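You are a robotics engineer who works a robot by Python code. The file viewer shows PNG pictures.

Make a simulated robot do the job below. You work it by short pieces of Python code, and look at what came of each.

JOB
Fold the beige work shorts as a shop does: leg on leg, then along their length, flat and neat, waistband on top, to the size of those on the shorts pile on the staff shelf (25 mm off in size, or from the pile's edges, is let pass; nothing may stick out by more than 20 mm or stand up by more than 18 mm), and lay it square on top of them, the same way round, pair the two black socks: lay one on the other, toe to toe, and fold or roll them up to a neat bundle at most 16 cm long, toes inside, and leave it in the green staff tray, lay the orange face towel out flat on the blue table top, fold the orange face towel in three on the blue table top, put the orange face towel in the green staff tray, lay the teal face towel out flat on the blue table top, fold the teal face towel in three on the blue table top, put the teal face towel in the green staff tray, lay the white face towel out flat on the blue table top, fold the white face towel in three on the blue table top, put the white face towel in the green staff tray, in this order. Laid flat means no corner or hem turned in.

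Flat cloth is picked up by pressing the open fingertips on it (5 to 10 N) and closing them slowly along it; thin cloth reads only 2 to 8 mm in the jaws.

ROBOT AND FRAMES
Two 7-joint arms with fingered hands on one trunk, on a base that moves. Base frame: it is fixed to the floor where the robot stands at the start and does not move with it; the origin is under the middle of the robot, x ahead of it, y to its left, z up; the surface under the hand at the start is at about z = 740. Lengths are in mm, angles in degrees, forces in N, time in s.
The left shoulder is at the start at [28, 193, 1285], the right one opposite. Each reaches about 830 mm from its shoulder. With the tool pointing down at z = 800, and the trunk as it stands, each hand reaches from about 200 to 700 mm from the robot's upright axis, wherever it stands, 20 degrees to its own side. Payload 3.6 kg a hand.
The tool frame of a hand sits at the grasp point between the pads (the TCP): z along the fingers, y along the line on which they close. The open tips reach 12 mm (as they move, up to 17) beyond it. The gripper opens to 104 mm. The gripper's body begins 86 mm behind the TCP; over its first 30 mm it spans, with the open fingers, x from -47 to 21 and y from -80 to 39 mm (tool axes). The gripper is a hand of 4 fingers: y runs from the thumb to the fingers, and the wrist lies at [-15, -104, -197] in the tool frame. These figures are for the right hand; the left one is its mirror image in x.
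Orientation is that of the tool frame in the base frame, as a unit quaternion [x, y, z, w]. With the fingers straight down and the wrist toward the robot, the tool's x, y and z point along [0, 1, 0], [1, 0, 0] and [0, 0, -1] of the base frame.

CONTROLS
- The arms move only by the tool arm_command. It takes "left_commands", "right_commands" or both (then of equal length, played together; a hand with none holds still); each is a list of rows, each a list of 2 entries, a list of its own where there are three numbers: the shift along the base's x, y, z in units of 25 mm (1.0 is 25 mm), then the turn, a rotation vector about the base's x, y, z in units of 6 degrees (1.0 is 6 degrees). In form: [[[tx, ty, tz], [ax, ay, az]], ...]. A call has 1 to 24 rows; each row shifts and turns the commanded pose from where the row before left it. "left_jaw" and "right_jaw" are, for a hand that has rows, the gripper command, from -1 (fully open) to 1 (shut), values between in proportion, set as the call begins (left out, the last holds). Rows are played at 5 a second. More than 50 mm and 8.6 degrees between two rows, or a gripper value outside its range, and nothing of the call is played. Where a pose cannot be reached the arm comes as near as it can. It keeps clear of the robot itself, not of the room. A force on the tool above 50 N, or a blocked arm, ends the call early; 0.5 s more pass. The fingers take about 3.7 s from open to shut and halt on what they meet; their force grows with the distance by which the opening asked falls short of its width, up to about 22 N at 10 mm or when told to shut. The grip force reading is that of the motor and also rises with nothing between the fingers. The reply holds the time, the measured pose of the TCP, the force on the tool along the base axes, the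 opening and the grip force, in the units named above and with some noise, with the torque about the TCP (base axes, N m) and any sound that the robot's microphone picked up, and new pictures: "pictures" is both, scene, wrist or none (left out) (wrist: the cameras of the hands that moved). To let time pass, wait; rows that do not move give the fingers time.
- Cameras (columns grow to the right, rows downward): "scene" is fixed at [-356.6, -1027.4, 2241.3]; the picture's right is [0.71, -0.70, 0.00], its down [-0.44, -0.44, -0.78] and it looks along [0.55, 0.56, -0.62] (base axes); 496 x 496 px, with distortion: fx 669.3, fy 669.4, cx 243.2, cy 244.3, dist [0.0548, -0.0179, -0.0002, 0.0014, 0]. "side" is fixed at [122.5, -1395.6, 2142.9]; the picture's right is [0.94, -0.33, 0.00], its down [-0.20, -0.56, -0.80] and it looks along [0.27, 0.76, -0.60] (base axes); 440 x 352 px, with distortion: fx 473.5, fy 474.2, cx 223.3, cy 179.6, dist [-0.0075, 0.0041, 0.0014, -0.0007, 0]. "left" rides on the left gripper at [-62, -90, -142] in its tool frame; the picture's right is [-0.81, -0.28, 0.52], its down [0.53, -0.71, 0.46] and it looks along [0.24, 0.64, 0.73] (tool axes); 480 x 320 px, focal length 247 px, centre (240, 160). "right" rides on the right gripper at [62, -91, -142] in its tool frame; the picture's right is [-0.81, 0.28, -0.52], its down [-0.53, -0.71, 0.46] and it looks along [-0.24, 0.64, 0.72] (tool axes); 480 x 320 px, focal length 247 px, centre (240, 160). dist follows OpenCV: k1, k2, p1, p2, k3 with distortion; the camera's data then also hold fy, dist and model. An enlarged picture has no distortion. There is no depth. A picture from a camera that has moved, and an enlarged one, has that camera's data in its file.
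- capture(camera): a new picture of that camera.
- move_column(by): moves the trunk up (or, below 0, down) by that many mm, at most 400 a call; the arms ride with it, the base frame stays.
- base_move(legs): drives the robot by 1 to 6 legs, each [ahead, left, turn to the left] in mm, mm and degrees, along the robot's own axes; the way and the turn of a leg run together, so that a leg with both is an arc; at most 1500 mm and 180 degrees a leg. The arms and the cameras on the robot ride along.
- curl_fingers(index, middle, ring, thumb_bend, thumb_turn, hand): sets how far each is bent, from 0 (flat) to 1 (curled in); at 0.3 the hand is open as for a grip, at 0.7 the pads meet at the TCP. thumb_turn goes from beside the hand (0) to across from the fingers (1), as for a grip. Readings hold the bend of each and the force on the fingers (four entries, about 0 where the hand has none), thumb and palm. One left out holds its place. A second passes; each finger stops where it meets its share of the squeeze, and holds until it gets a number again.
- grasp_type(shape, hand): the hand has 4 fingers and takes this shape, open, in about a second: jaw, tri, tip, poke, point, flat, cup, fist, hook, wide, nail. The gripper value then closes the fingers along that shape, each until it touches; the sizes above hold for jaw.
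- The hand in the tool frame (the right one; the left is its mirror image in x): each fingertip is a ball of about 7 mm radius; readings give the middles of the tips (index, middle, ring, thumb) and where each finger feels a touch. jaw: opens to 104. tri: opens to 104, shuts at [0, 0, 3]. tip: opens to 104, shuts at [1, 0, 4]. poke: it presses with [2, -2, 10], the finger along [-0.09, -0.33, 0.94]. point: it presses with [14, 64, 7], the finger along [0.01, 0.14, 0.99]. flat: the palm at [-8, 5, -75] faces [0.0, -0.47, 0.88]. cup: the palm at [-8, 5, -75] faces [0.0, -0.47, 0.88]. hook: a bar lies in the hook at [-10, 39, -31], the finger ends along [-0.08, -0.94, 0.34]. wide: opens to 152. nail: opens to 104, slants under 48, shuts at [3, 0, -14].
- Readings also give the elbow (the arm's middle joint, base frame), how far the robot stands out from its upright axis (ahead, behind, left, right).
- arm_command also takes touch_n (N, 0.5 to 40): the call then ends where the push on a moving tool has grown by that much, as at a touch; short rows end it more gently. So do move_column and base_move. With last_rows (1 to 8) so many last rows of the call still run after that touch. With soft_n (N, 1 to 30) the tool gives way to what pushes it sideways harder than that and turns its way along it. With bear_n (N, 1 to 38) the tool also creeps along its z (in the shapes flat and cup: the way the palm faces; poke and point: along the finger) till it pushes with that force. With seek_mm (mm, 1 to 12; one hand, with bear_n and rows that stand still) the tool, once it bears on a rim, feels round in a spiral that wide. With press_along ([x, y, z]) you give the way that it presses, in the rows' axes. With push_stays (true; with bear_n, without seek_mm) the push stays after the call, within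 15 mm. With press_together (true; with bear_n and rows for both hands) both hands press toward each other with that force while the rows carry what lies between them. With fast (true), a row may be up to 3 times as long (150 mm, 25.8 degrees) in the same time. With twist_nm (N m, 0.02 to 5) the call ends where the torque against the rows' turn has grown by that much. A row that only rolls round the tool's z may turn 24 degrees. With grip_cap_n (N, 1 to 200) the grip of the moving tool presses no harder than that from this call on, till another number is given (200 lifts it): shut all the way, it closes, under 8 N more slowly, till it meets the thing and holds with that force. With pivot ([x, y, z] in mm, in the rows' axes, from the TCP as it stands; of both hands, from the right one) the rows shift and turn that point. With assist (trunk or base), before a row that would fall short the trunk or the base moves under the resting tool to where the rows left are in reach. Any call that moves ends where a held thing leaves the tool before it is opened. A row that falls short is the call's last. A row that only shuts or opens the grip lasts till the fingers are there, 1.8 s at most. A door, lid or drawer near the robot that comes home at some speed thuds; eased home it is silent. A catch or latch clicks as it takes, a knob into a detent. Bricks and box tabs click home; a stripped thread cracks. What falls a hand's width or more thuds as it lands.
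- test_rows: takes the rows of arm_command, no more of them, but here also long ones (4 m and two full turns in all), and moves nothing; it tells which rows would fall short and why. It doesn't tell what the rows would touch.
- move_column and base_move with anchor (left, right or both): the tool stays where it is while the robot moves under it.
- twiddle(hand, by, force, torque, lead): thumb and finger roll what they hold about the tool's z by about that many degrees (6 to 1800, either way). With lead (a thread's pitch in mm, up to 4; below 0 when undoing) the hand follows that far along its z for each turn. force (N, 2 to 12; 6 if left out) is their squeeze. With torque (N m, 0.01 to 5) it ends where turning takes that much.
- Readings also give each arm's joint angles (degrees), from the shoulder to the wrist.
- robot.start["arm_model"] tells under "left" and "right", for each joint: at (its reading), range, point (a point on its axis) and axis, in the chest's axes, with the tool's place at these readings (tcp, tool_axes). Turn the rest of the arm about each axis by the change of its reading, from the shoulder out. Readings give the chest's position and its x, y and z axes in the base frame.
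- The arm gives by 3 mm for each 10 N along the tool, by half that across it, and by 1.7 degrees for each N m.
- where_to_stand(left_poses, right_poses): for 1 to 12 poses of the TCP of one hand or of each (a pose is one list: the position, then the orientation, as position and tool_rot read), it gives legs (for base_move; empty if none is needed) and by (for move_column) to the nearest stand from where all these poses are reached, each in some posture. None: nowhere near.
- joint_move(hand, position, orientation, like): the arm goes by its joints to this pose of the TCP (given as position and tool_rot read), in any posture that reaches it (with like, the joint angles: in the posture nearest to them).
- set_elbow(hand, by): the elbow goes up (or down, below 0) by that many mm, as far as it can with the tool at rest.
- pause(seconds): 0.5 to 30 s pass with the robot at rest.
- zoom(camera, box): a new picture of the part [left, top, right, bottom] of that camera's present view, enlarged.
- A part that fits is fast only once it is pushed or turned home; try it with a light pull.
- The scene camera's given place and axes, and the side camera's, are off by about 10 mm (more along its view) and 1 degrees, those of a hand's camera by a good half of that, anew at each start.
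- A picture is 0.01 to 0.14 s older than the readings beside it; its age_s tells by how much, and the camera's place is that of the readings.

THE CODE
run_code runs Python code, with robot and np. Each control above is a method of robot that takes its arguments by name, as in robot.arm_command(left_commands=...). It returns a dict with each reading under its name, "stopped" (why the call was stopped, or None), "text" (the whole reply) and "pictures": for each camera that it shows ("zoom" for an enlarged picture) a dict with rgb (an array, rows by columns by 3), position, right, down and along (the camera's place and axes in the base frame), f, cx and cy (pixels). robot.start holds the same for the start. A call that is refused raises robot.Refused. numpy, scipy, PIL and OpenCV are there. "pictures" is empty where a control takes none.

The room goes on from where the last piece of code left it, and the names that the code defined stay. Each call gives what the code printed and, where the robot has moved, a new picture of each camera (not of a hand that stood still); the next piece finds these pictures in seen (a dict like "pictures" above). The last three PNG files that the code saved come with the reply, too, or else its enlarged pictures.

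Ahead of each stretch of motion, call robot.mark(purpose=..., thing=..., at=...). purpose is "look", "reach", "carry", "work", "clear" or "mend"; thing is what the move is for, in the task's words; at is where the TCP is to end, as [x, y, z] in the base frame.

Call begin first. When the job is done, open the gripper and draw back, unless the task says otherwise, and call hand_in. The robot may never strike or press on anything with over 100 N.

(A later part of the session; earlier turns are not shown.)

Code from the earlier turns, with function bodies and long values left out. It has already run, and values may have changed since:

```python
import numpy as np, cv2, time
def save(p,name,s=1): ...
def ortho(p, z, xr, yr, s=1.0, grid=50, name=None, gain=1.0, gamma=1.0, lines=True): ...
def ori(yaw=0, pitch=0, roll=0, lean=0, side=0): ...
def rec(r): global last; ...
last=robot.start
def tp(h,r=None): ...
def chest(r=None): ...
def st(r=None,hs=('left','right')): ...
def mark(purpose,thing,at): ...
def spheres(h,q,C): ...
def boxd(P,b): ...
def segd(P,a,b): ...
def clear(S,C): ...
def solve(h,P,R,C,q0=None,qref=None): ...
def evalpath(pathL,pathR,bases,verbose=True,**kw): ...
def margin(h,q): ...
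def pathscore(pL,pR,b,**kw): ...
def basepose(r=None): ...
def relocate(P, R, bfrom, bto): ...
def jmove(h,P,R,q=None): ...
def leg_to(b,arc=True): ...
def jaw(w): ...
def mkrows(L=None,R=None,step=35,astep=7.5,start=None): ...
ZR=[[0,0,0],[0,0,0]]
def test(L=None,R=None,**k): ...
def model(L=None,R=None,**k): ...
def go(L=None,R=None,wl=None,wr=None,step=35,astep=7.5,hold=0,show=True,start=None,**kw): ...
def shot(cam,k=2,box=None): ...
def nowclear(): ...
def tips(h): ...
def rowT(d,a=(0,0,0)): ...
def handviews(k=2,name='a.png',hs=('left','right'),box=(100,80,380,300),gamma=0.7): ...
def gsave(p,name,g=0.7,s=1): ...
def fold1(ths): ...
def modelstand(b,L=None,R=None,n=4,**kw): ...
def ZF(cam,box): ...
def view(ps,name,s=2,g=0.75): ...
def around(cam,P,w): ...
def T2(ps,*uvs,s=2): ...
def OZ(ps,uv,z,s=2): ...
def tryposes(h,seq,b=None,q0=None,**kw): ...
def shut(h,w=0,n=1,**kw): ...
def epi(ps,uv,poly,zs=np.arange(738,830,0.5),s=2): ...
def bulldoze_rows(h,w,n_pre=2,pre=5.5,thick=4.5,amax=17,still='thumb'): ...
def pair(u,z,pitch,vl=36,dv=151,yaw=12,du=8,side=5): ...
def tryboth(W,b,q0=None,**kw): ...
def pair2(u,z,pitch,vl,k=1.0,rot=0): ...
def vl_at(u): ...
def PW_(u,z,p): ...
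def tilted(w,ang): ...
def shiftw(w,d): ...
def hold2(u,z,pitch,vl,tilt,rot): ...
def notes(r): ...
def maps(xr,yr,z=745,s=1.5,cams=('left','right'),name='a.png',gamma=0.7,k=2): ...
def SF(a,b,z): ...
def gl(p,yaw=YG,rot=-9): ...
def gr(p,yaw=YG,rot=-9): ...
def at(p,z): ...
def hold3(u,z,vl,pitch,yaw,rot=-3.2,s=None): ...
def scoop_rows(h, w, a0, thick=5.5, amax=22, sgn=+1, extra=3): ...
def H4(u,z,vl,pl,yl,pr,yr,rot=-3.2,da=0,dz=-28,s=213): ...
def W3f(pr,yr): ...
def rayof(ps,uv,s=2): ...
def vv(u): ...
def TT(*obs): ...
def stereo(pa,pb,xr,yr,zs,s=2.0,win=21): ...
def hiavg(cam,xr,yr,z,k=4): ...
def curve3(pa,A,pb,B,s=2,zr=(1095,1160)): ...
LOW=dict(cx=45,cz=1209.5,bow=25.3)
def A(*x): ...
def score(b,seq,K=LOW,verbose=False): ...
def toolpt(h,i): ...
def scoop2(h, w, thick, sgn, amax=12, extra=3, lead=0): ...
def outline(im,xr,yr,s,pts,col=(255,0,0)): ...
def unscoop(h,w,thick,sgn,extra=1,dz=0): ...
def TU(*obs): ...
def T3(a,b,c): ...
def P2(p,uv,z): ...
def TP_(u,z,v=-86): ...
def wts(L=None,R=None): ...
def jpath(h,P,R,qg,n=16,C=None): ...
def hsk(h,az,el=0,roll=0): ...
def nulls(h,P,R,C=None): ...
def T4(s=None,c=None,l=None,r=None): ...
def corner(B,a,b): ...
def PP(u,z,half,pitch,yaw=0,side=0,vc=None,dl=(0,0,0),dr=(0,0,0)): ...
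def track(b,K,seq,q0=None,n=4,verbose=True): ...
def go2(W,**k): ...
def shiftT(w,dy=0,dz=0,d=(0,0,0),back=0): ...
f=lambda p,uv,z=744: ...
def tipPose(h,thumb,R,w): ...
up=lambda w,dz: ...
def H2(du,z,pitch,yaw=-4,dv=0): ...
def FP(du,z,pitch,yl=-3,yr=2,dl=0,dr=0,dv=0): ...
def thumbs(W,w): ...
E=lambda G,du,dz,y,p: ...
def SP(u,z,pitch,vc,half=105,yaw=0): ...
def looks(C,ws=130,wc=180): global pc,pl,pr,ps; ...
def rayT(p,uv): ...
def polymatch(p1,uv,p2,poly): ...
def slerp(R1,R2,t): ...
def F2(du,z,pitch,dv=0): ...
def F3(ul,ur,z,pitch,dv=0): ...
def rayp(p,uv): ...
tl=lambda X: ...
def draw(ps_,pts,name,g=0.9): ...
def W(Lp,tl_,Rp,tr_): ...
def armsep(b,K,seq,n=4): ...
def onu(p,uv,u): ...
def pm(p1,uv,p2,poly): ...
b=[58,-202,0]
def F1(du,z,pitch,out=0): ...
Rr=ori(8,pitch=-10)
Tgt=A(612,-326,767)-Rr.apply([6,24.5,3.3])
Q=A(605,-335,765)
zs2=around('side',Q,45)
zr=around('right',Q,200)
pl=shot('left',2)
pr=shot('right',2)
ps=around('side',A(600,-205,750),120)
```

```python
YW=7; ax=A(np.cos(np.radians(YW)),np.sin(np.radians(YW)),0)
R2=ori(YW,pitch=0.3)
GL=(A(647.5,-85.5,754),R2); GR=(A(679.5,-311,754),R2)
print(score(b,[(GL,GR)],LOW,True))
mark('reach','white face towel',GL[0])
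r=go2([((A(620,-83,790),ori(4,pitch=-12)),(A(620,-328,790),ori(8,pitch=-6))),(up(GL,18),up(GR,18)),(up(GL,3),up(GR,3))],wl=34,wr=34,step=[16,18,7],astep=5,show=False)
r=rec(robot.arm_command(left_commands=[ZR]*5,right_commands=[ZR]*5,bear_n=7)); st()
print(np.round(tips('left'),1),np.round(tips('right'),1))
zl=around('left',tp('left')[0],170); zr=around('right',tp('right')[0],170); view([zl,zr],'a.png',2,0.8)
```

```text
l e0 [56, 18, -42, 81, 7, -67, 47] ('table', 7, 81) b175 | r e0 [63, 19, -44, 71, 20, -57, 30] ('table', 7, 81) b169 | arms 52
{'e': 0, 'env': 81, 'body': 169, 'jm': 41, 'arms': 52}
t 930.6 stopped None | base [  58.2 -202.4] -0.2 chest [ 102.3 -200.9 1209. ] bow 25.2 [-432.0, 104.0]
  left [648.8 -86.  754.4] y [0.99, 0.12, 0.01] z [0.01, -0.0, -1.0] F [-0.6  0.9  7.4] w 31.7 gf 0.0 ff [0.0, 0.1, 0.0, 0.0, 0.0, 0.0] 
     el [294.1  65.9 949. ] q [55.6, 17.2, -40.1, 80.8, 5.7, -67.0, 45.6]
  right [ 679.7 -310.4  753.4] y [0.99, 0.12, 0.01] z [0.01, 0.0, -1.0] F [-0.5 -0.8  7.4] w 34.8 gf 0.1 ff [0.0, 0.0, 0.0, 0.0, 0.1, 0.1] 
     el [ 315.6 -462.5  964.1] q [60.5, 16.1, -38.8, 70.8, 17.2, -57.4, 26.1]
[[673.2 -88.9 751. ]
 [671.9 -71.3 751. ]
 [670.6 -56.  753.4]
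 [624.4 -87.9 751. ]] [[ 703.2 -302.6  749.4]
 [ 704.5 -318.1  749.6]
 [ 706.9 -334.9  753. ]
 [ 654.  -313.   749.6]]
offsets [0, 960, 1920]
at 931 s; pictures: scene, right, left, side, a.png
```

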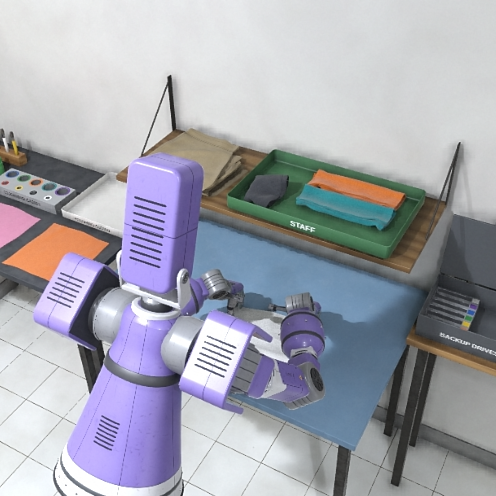

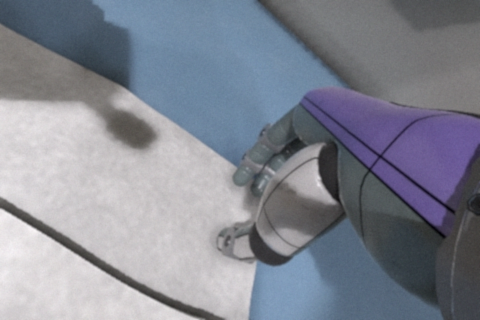

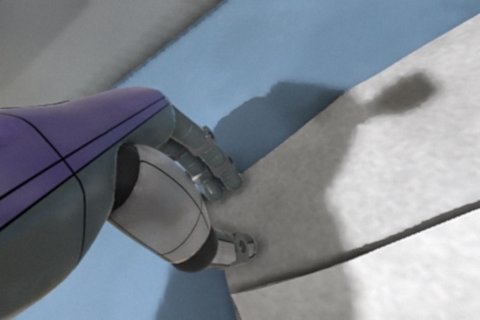

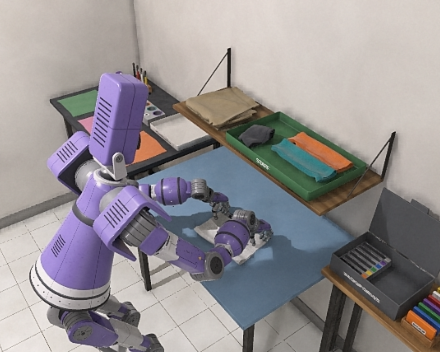

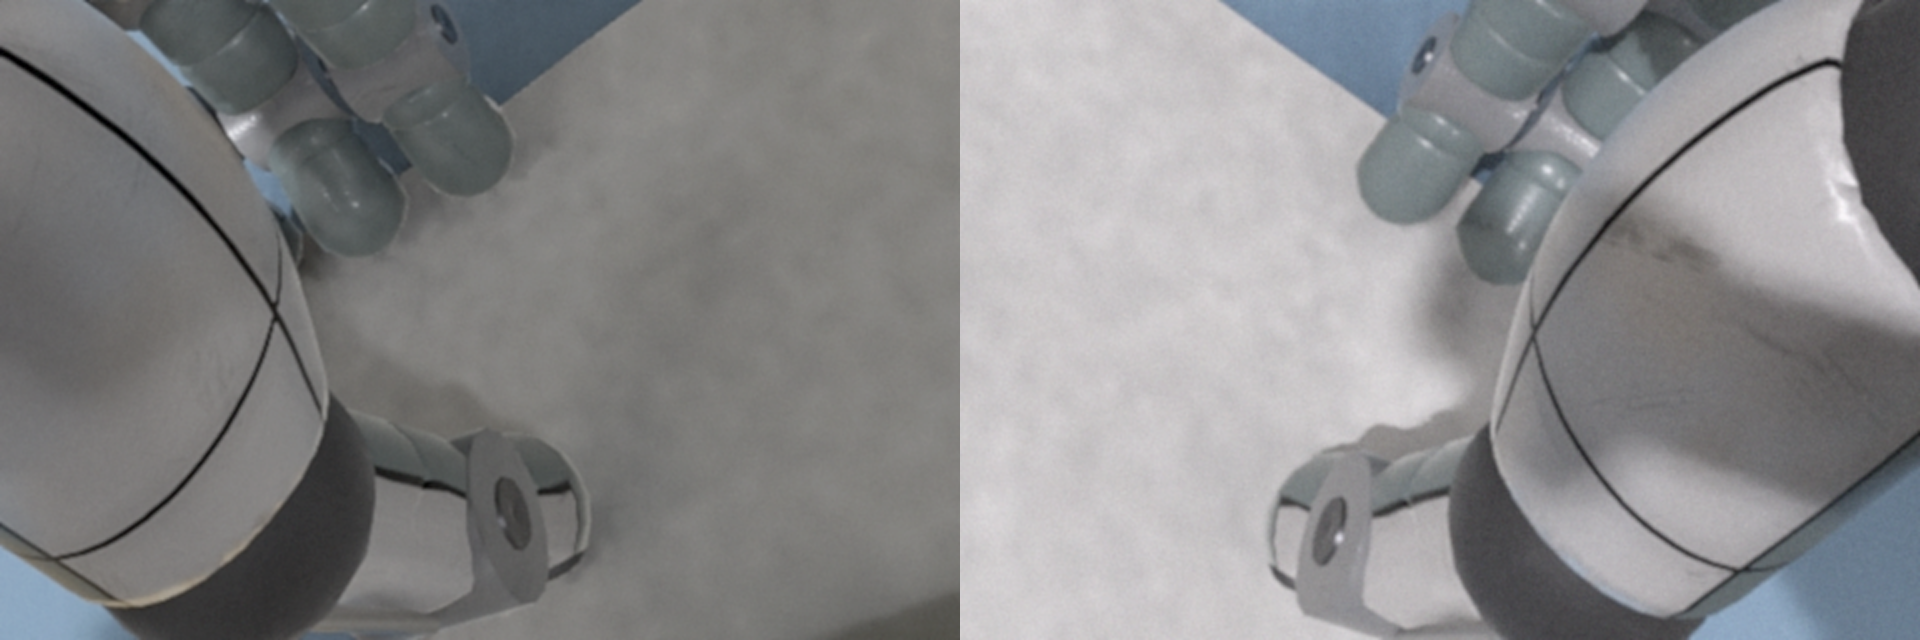

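```python
rows=[rowT(-ax*10/7)]*7+[ZR]*3
r=rec(robot.arm_command(left_commands=rows,right_commands=rows,left_jaw=1,right_jaw=1,bear_n=7))
P0={h:tp(h)[0] for h in ('left','right')}; print(P0)
def F2(dl,zl_,dr,zr_,pitch,out=0): return tuple((np.r_[(P0[h]-d*ax+s*out*A(-ax[1],ax[0],0))[:2],z],ori(YW,pitch=pitch)) for h,d,z,s in (('left',dl,zl_,1),('right',dr,zr_,-1)))
mark('work','white face towel',F2(77,773,91,774,40)[0][0])
r=go2([F2(3,767,3,768,0),F2(13,782,16,786,5)],step=[7,11])
zl=around('left',tp('left')[0],220); zr=around('right',tp('right')[0],220); view([zl,zr],'a.png',2,0.8)
view([around('side',tp('right')[0],50),around('side',tp('left')[0],50)],'b.png',2,0.8)
```

```text
{'left': array([638.7, -88.2, 755.6]), 'right': array([ 670.2, -310.3,  754.6])}
t 934.4 stopped None | base [  58.2 -202.4] -0.2 chest [ 103.7 -201.  1208.9] bow 25.3 [-432.0, 104.0]
  left [625.6 -88.3 776.7] y [0.99, 0.12, 0.08] z [0.08, 0.01, -1.0] F [ 0.4 -0.8 -0.6] w 0.0 gf 22.3 ff [0.0, 0.1, 0.1, 0.1, 0.0, 0.1] 
     el [271.6  81.1 940. ] q [51.0, 20.0, -40.0, 92.6, 1.2, -71.2, 48.5]
  right [ 653.4 -314.3  781.5] y [0.99, 0.12, 0.08] z [0.08, 0.0, -1.0] F [ 0.4  0.8 -0.1] w 0.0 gf 22.4 ff [0.0, 0.0, 0.0, 0.1, 0.0, 0.1] 
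     el [ 286.8 -488.2  952. ] q [54.5, 20.9, -37.6, 86.6, 13.4, -61.7, 30.0]
offsets [0, 960, 1920]
offsets [0, 880, 1760]
at 934 s; pictures: scene, right, left, side, a.png, b.png
```

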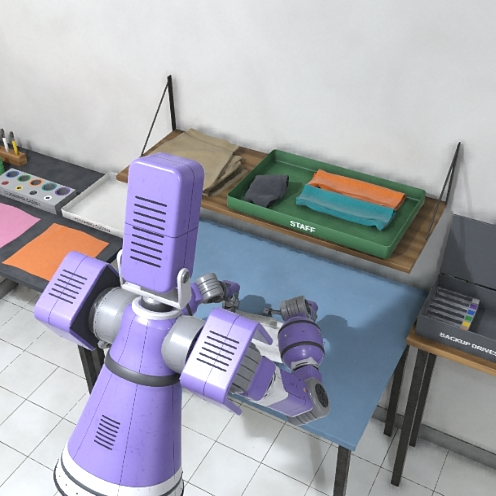

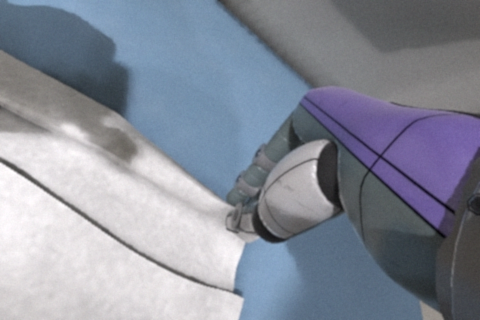

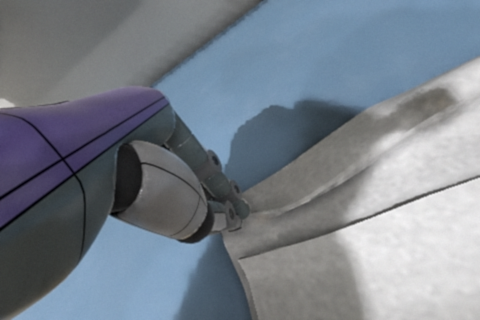

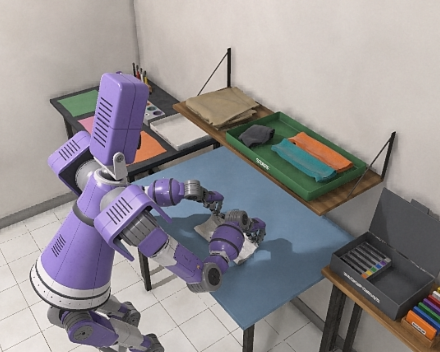

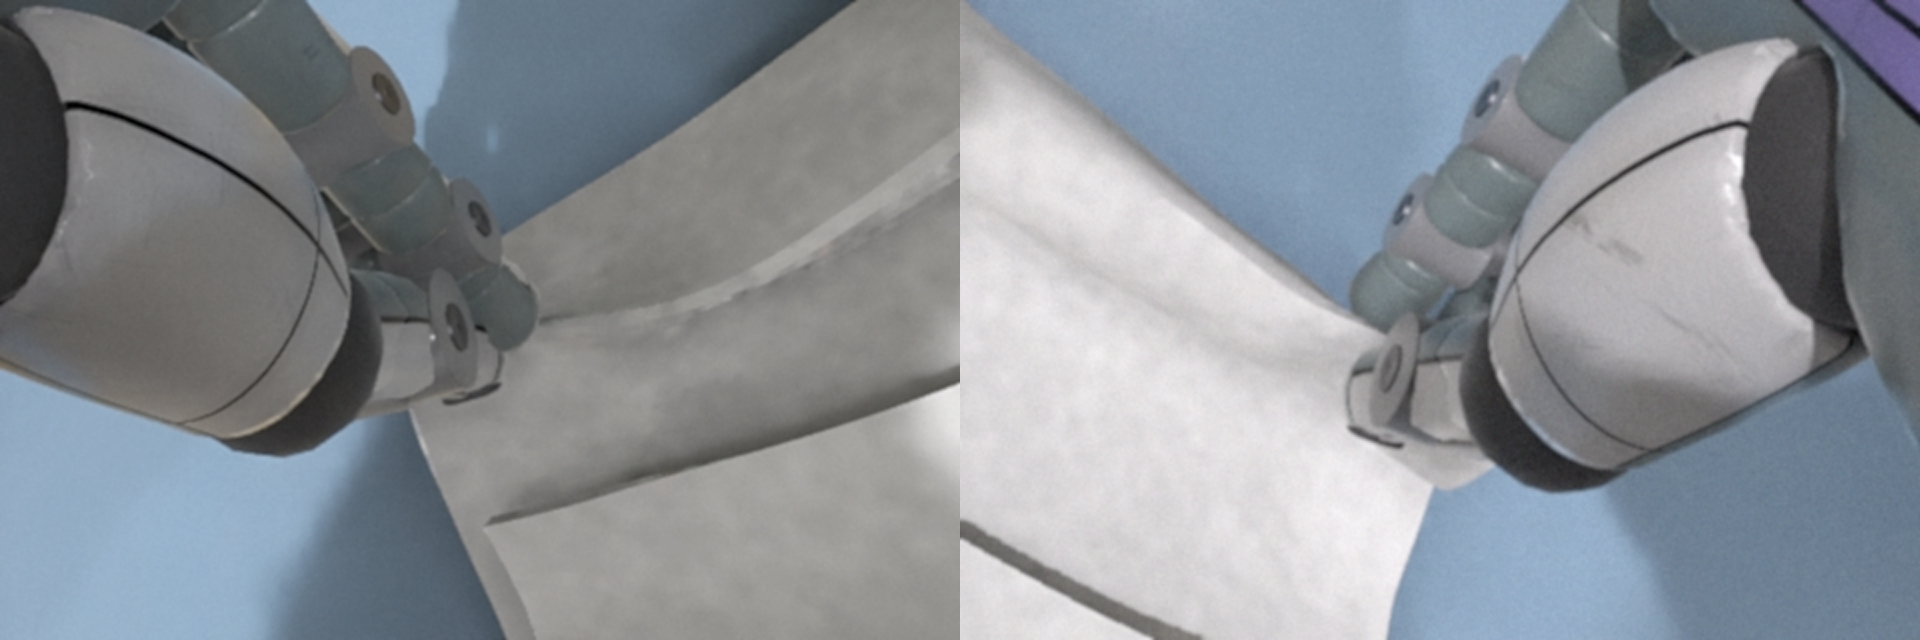

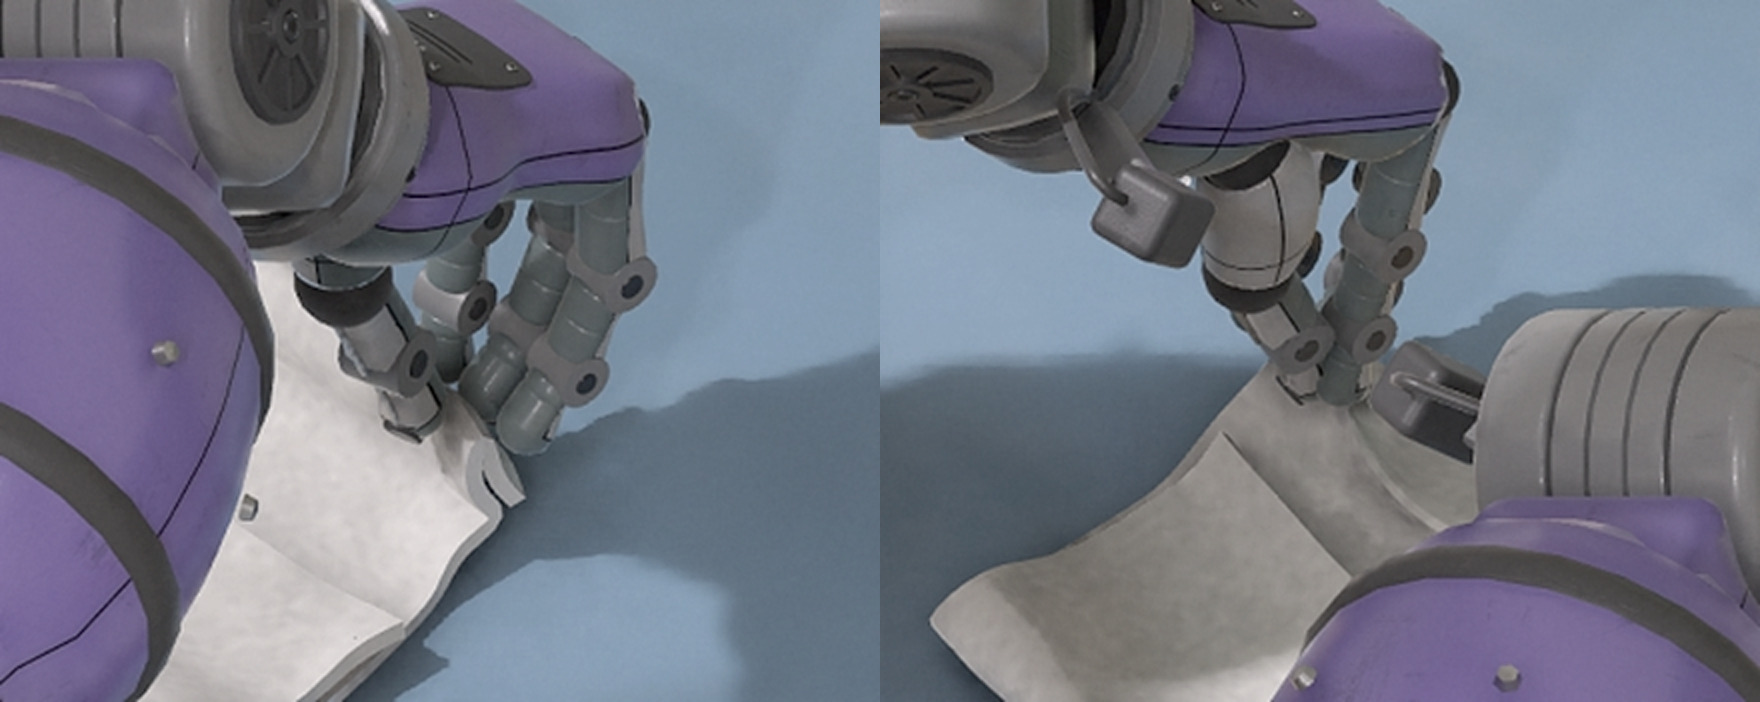

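```python
Wf=[F2(32,791,39,798,14),F2(56,787,66,793,27),F2(78,774,91,774,40)]
r=go2(Wf,step=12,astep=5)
P=A(570,-205,760); looks(P,120,170)
```

```text
t 936.7 stopped None | base [  58.2 -202.4] -0.2 chest [ 103.4 -200.7 1209. ] bow 25.3 [-432.0, 104.0]
  left [560.4 -97.6 774.4] y [0.76, 0.09, 0.64] z [0.64, 0.08, -0.77] F [1.  0.5 0.9] w 0.0 gf 21.9 ff [0.0, 0.0, 0.1, 0.0, 0.0, 0.0] 
     el [149.5  92.3 905. ] q [26.8, 22.5, -45.4, 101.4, -60.1, -53.5, 85.2]
  right [ 579.9 -321.7  773.8] y [0.76, 0.09, 0.64] z [0.64, 0.08, -0.77] F [1.3 1.6 1.1] w 0.0 gf 21.8 ff [0.0, 0.0, 0.0, 0.0, 0.1, 0.0] 
     el [ 108.1 -463.9  895. ] q [17.6, 14.9, -20.2, 100.6, -41.6, -18.6, 54.7]
offsets [0, 880, 1872]
offsets [0, 960, 1920]
at 937 s; pictures: scene, right, left, side, b.png, a.png
```

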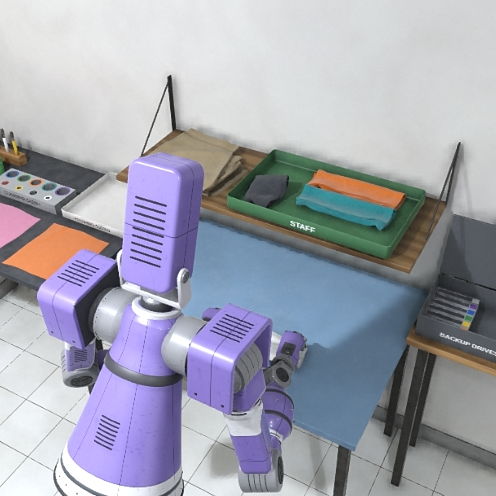

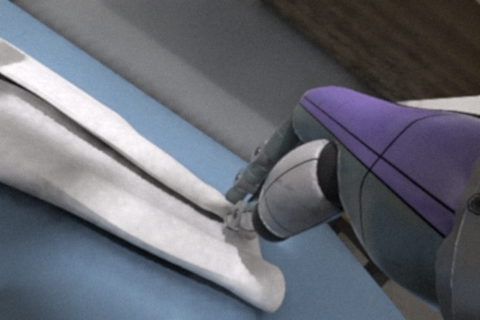

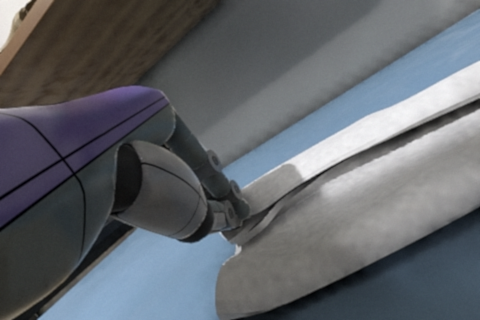

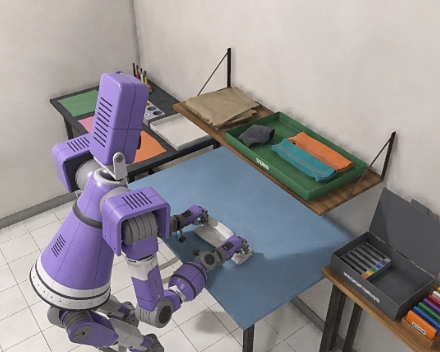

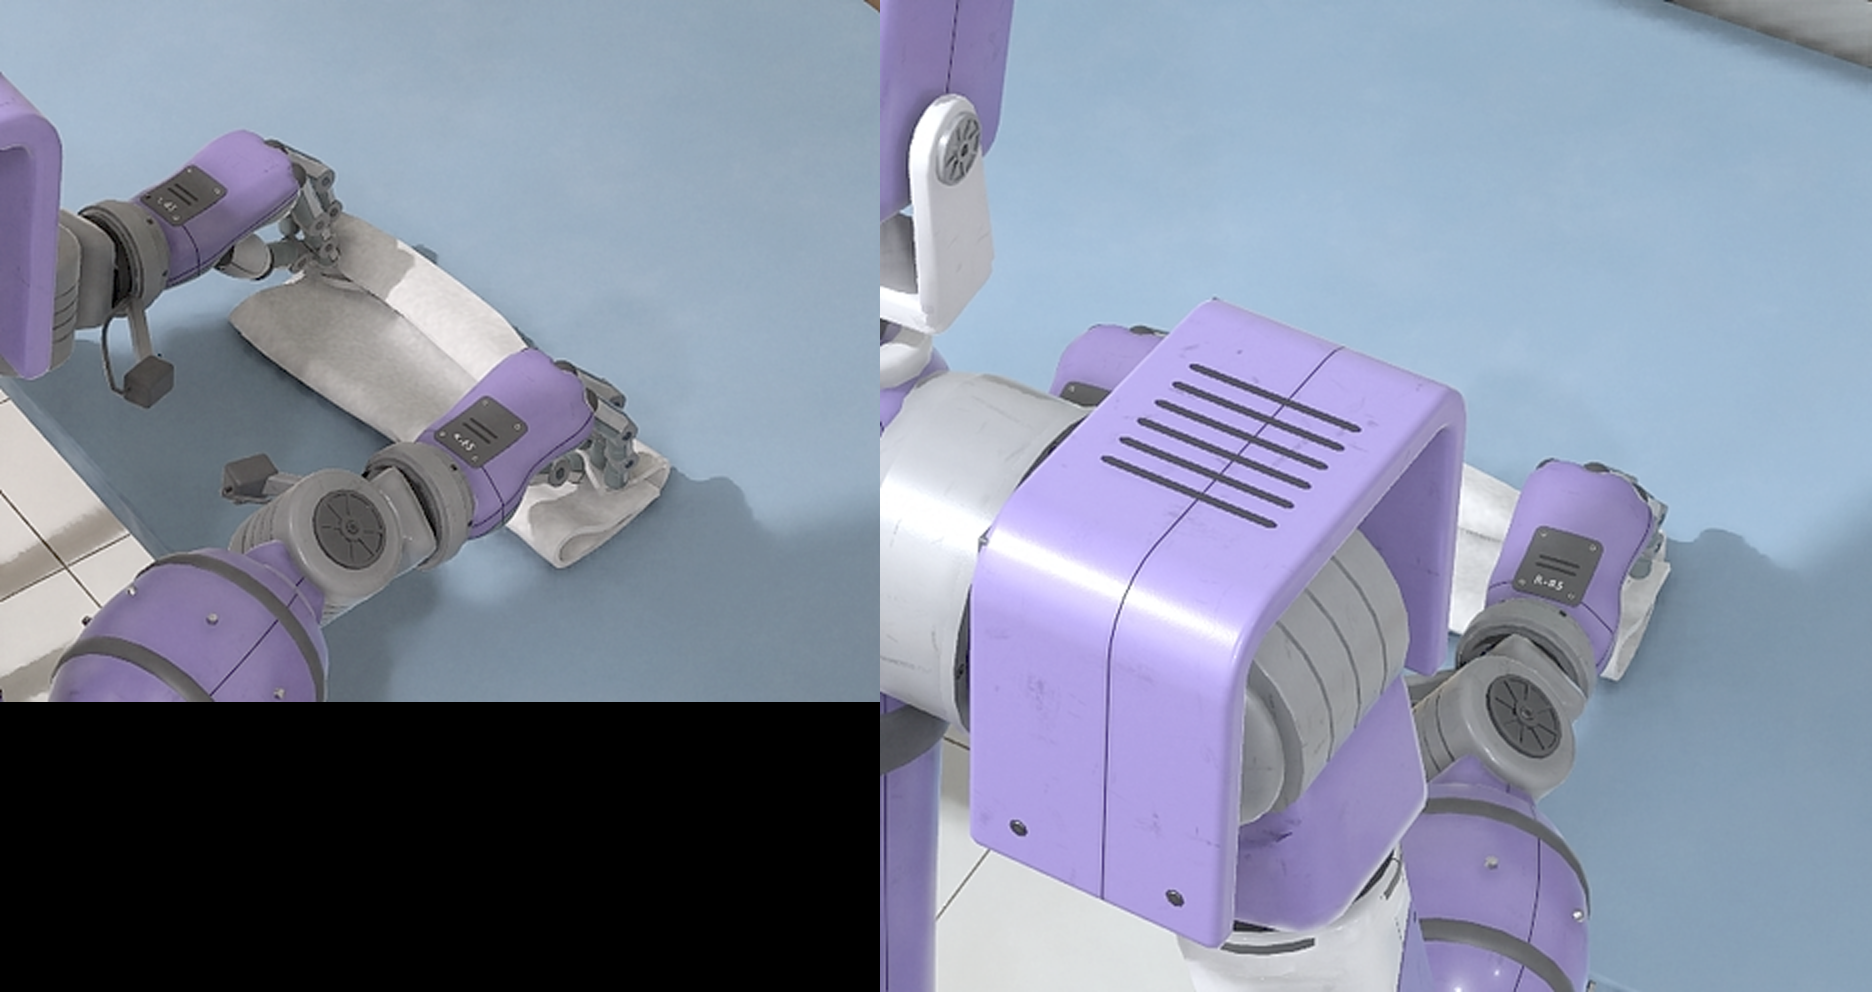

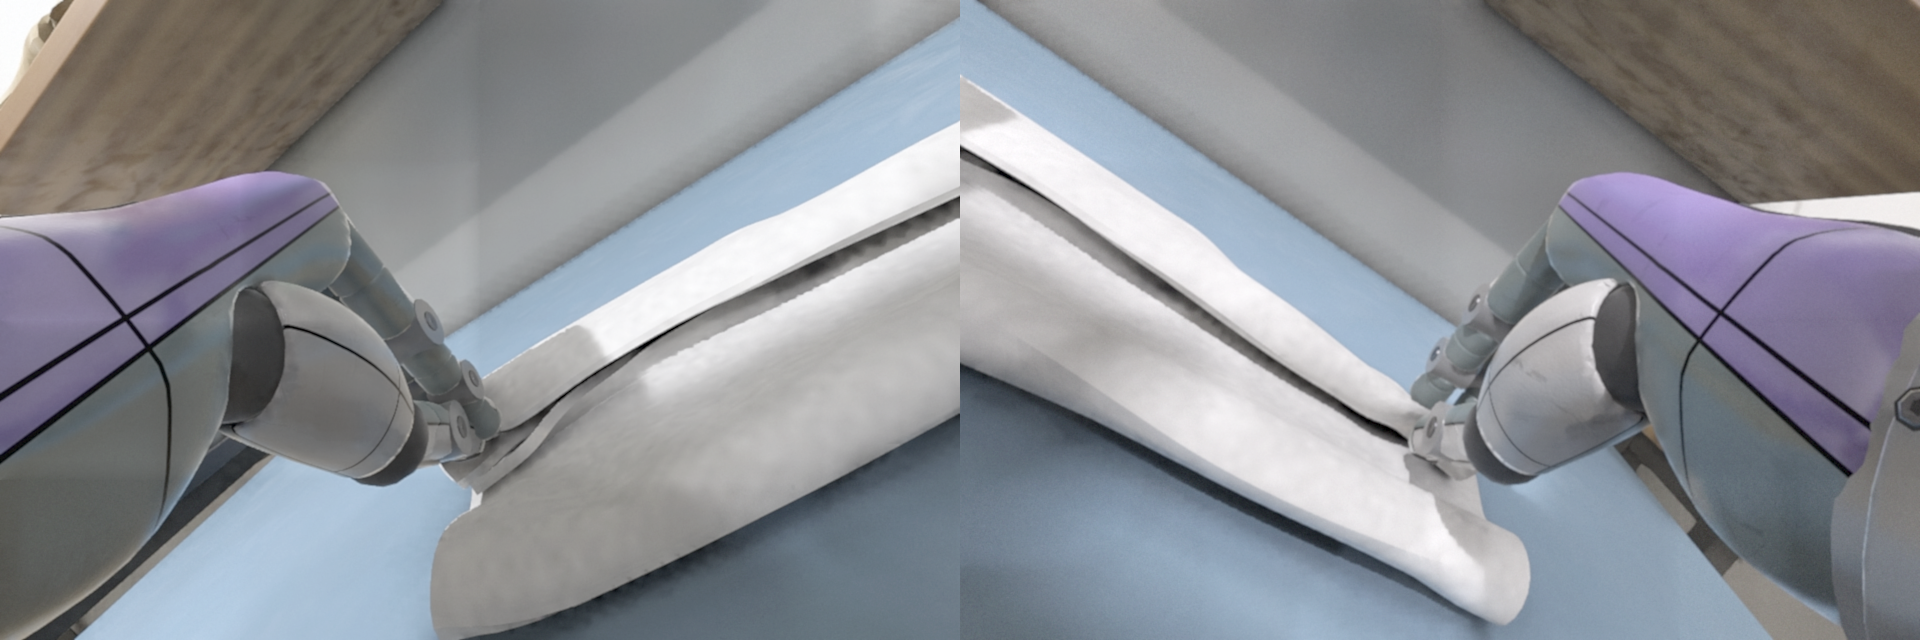

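```python
print('L crease',[f(pl,uv,745).tolist()[:2] for uv in [(450,637),(600,592),(780,507),(950,415)]])
print('R crease',[f(pr,uv,745).tolist()[:2] for uv in [(545,622),(380,540),(180,450),(10,372)]])
print('side',P2(ps,(229,320),750),P2(ps,(557,568),745),'far',P2(ps,(668,468),757),P2(ps,(345,214),765),P2(ps,(480,295),765))
zl=around('left',tp('left')[0]+A(0,-20,-5),170); zs2=around('side',A(565,-105,765),40); zs3=around('side',A(585,-335,765),40)
view([zl],'a.png',2,0.8); view([zs2,zs3],'b.png',2,0.8)
```

```text
L crease [[506.7, -84.5], [505.0, -129.6], [511.2, -172.3], [519.3, -208.2]]
R crease [[531.1, -356.9], [524.6, -303.7], [515.5, -253.1], [509.7, -218.5]]
side [494. -96. 750.] [ 531. -362.  745.] far [ 619. -349.  757.] [593. -75. 765.] [ 615. -180.  765.]
offsets [0, 960]
offsets [0, 880, 1760]
at 937 s; pictures: a.png, b.png
```

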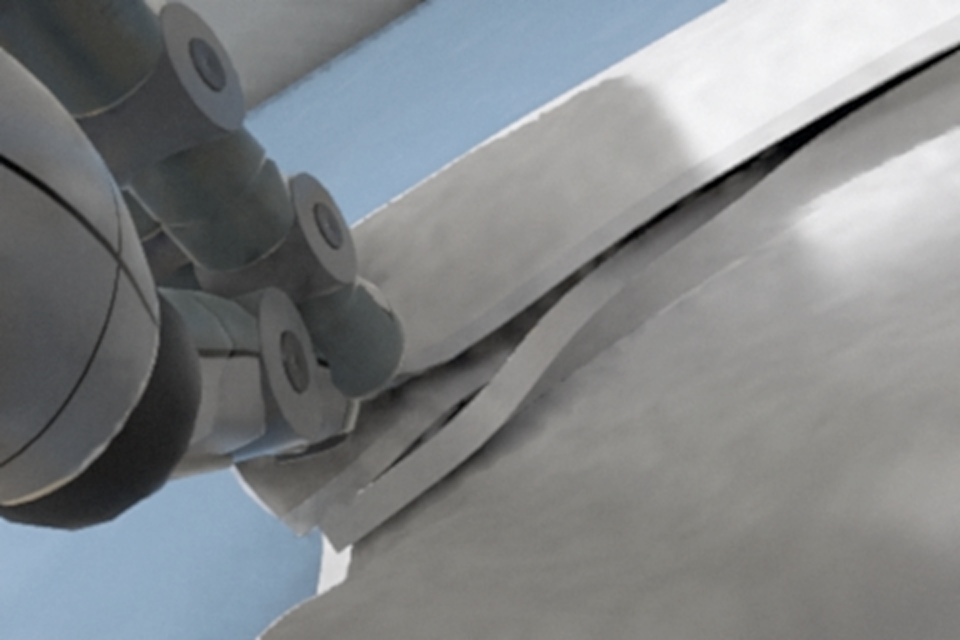

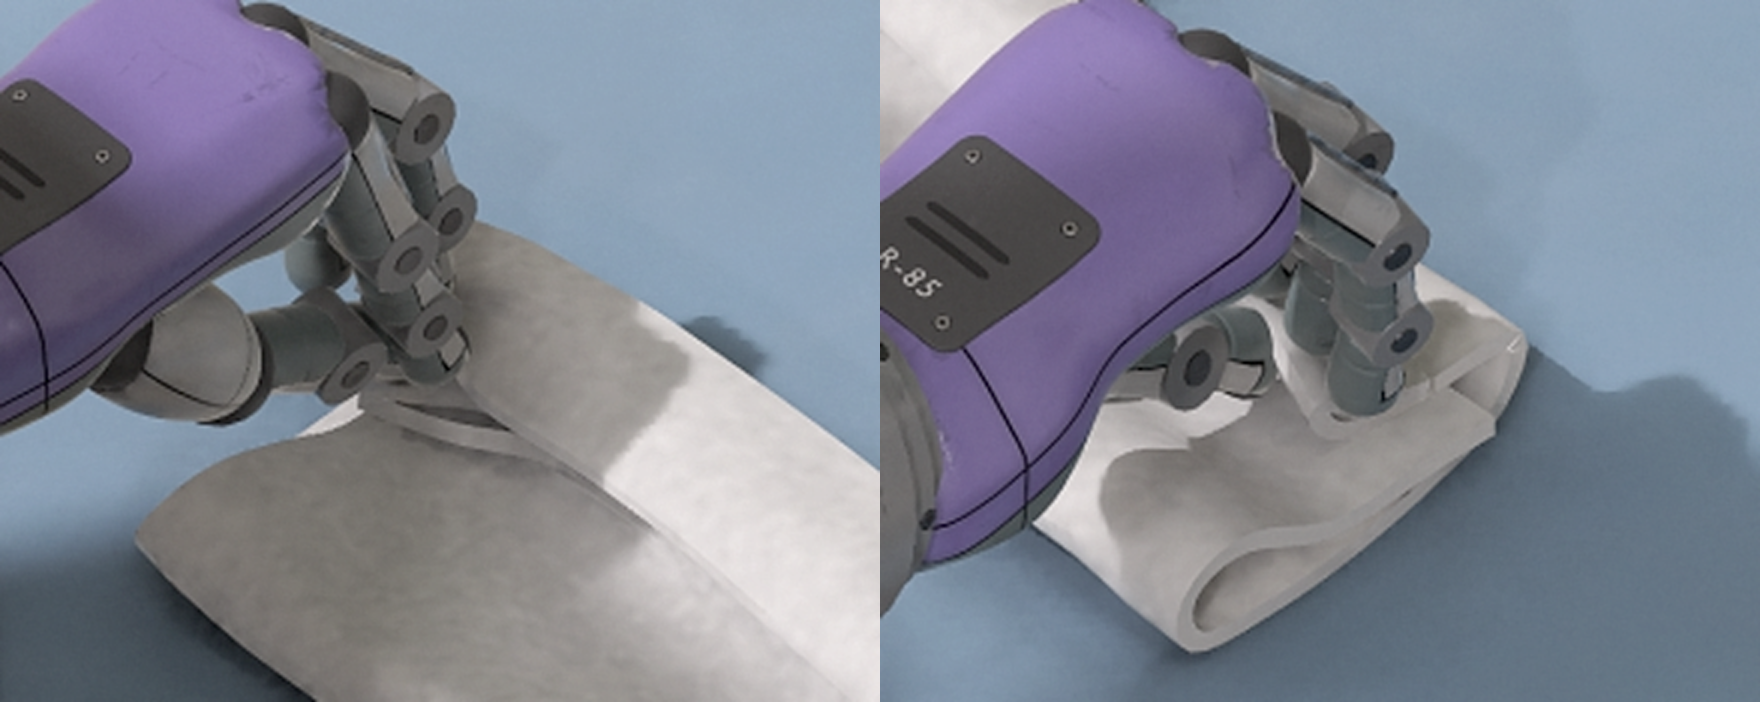

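```python
W0=F2(74,775,94,775,40)
W1=shiftT(W0,dy=20)
r=go2([W1],wl=40,wr=40,step=3.5,hold=2)
print(np.round(tips('left')),np.round(tips('right')))
looks(P,120,170)
```

```text
t 939.0 stopped None | base [  58.2 -202.4] -0.2 chest [ 103.6 -200.9 1209. ] bow 25.3 [-432.0, 104.0]
  left [581.3 -95.4 787.1] y [0.76, 0.09, 0.64] z [0.64, 0.08, -0.76] F [0.7 0.9 0.3] w 39.7 gf 0.0 ff [0.0, 0.0, 0.0, 0.1, 0.0, 0.0] 
     el [164.5  89.8 906. ] q [29.5, 22.1, -44.2, 101.1, -56.3, -52.8, 82.0]
  right [ 592.1 -319.   787.9] y [0.76, 0.09, 0.64] z [0.64, 0.08, -0.77] F [0.8 0.9 0.9] w 40.3 gf 0.0 ff [0.0, 0.0, 0.0, 0.0, 0.0, 0.0] 
     el [ 123.5 -471.7  897. ] q [20.5, 16.5, -22.3, 101.6, -38.1, -22.0, 53.4]
[[605. -99. 801.]
 [603. -82. 801.]
 [599. -65. 806.]
 [561. -97. 766.]] [[ 614. -311.  803.]
 [ 616. -327.  803.]
 [ 617. -345.  806.]
 [ 573. -321.  767.]]
offsets [0, 880, 1872]
offsets [0, 960, 1920]
at 939 s; pictures: scene, right, left, side, b.png, a.png
```

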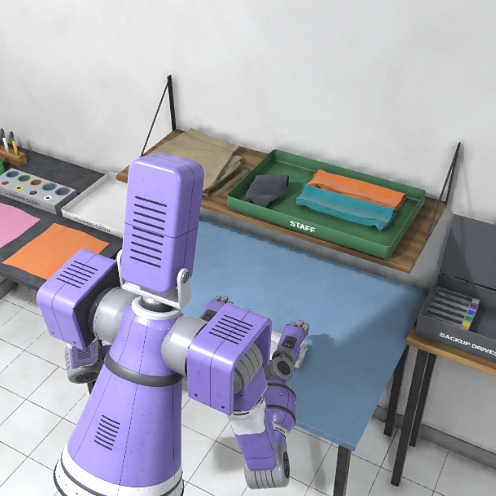

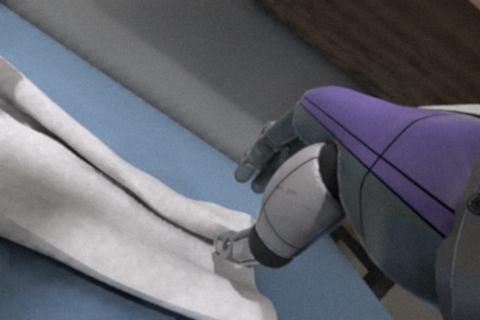

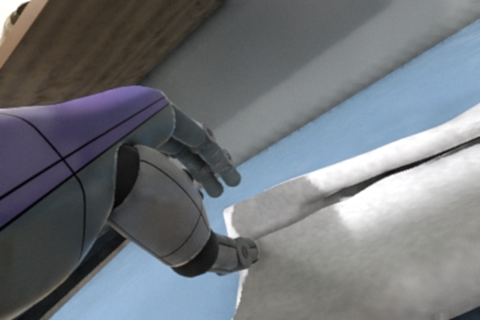

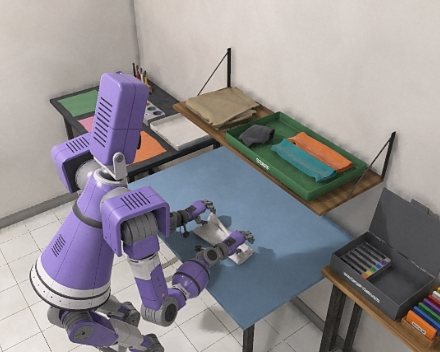

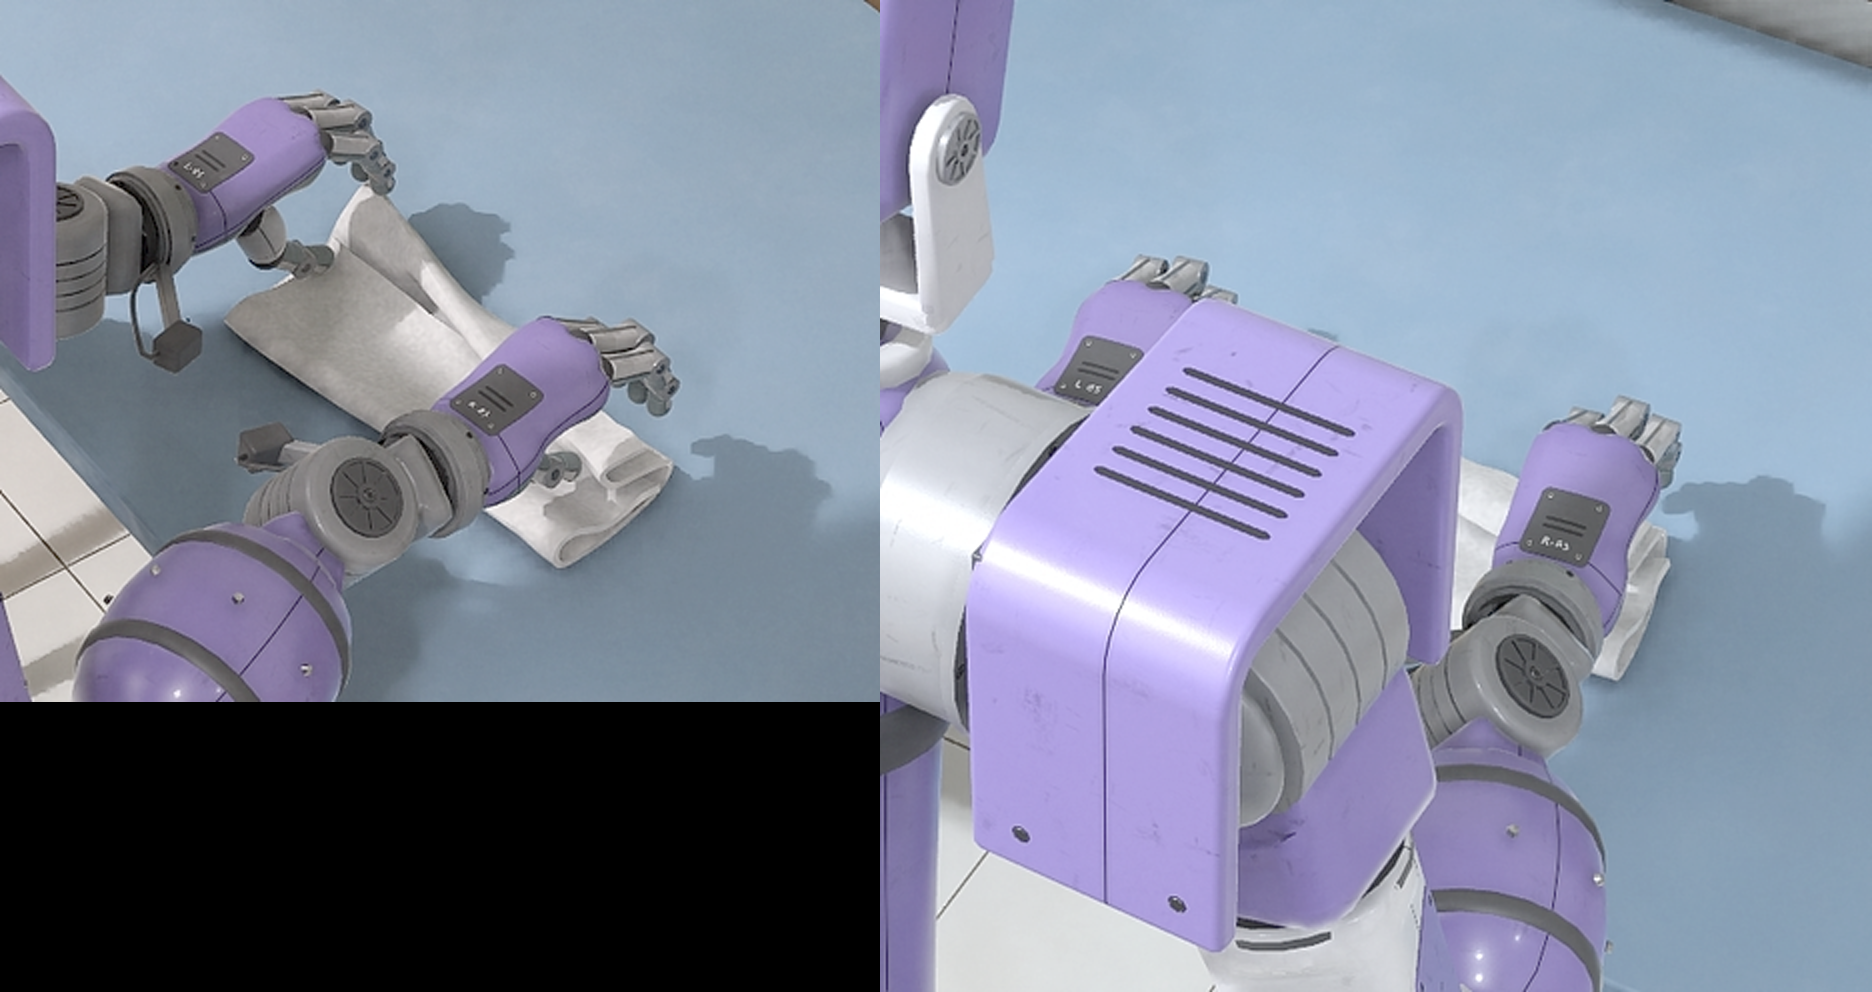

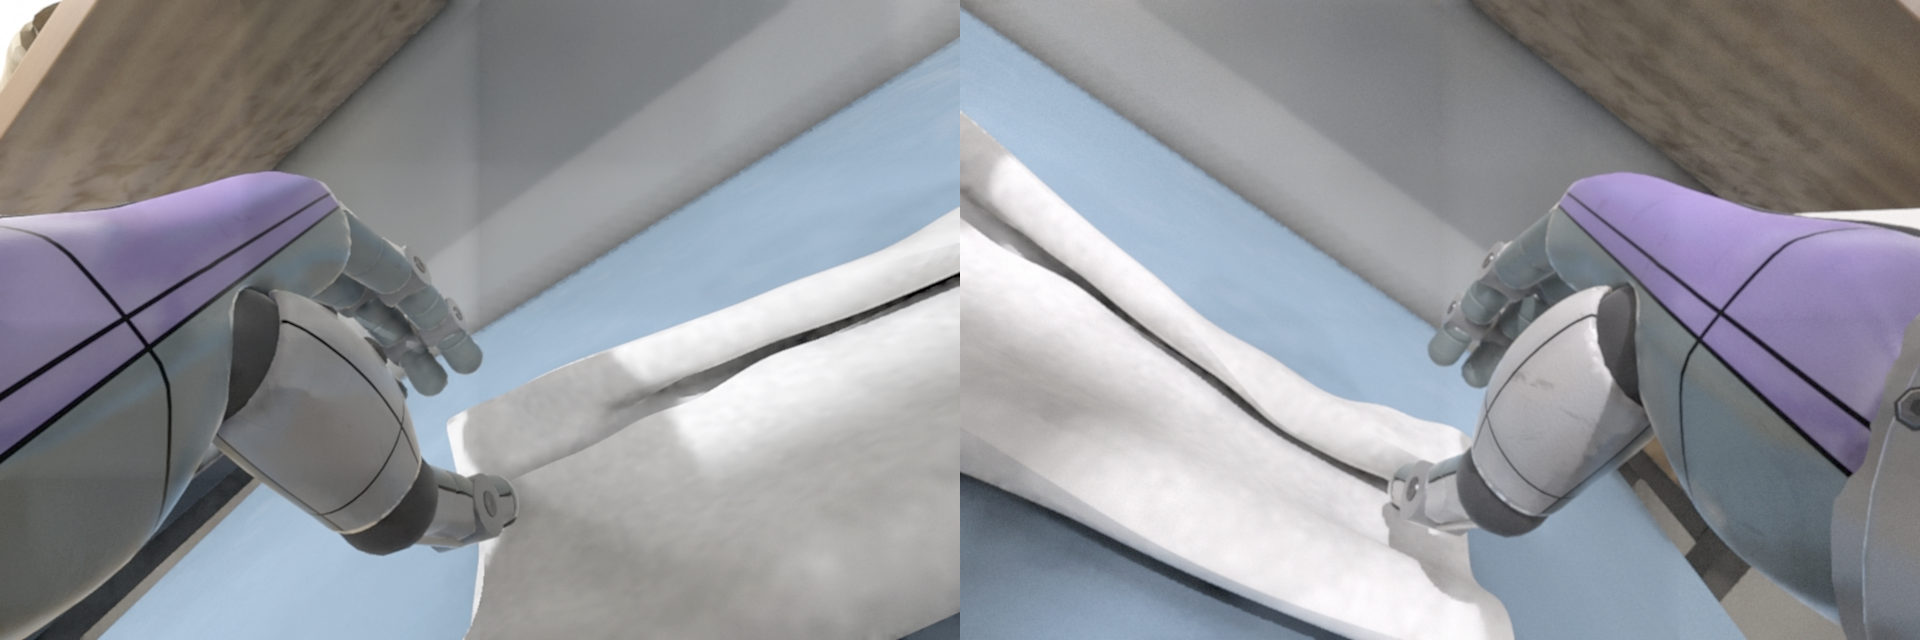

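```python
zsL=around('side',A(600,-100,770),42); zsR=around('side',A(605,-330,770),42); zcR=around('scene',A(605,-330,770),55)
zl=around('left',A(600,-100,770),170); zr=around('right',A(605,-310,770),170)
view([zsL,zsR],'b.png',2,0.9); view([zl,zr],'a.png',2,0.9); view([zcR],'c.png',2,1.1)
```

```text
offsets [0, 880, 1760]
offsets [0, 960, 1920]
offsets [0, 992]
at 939 s; pictures: b.png, a.png, c.png
```

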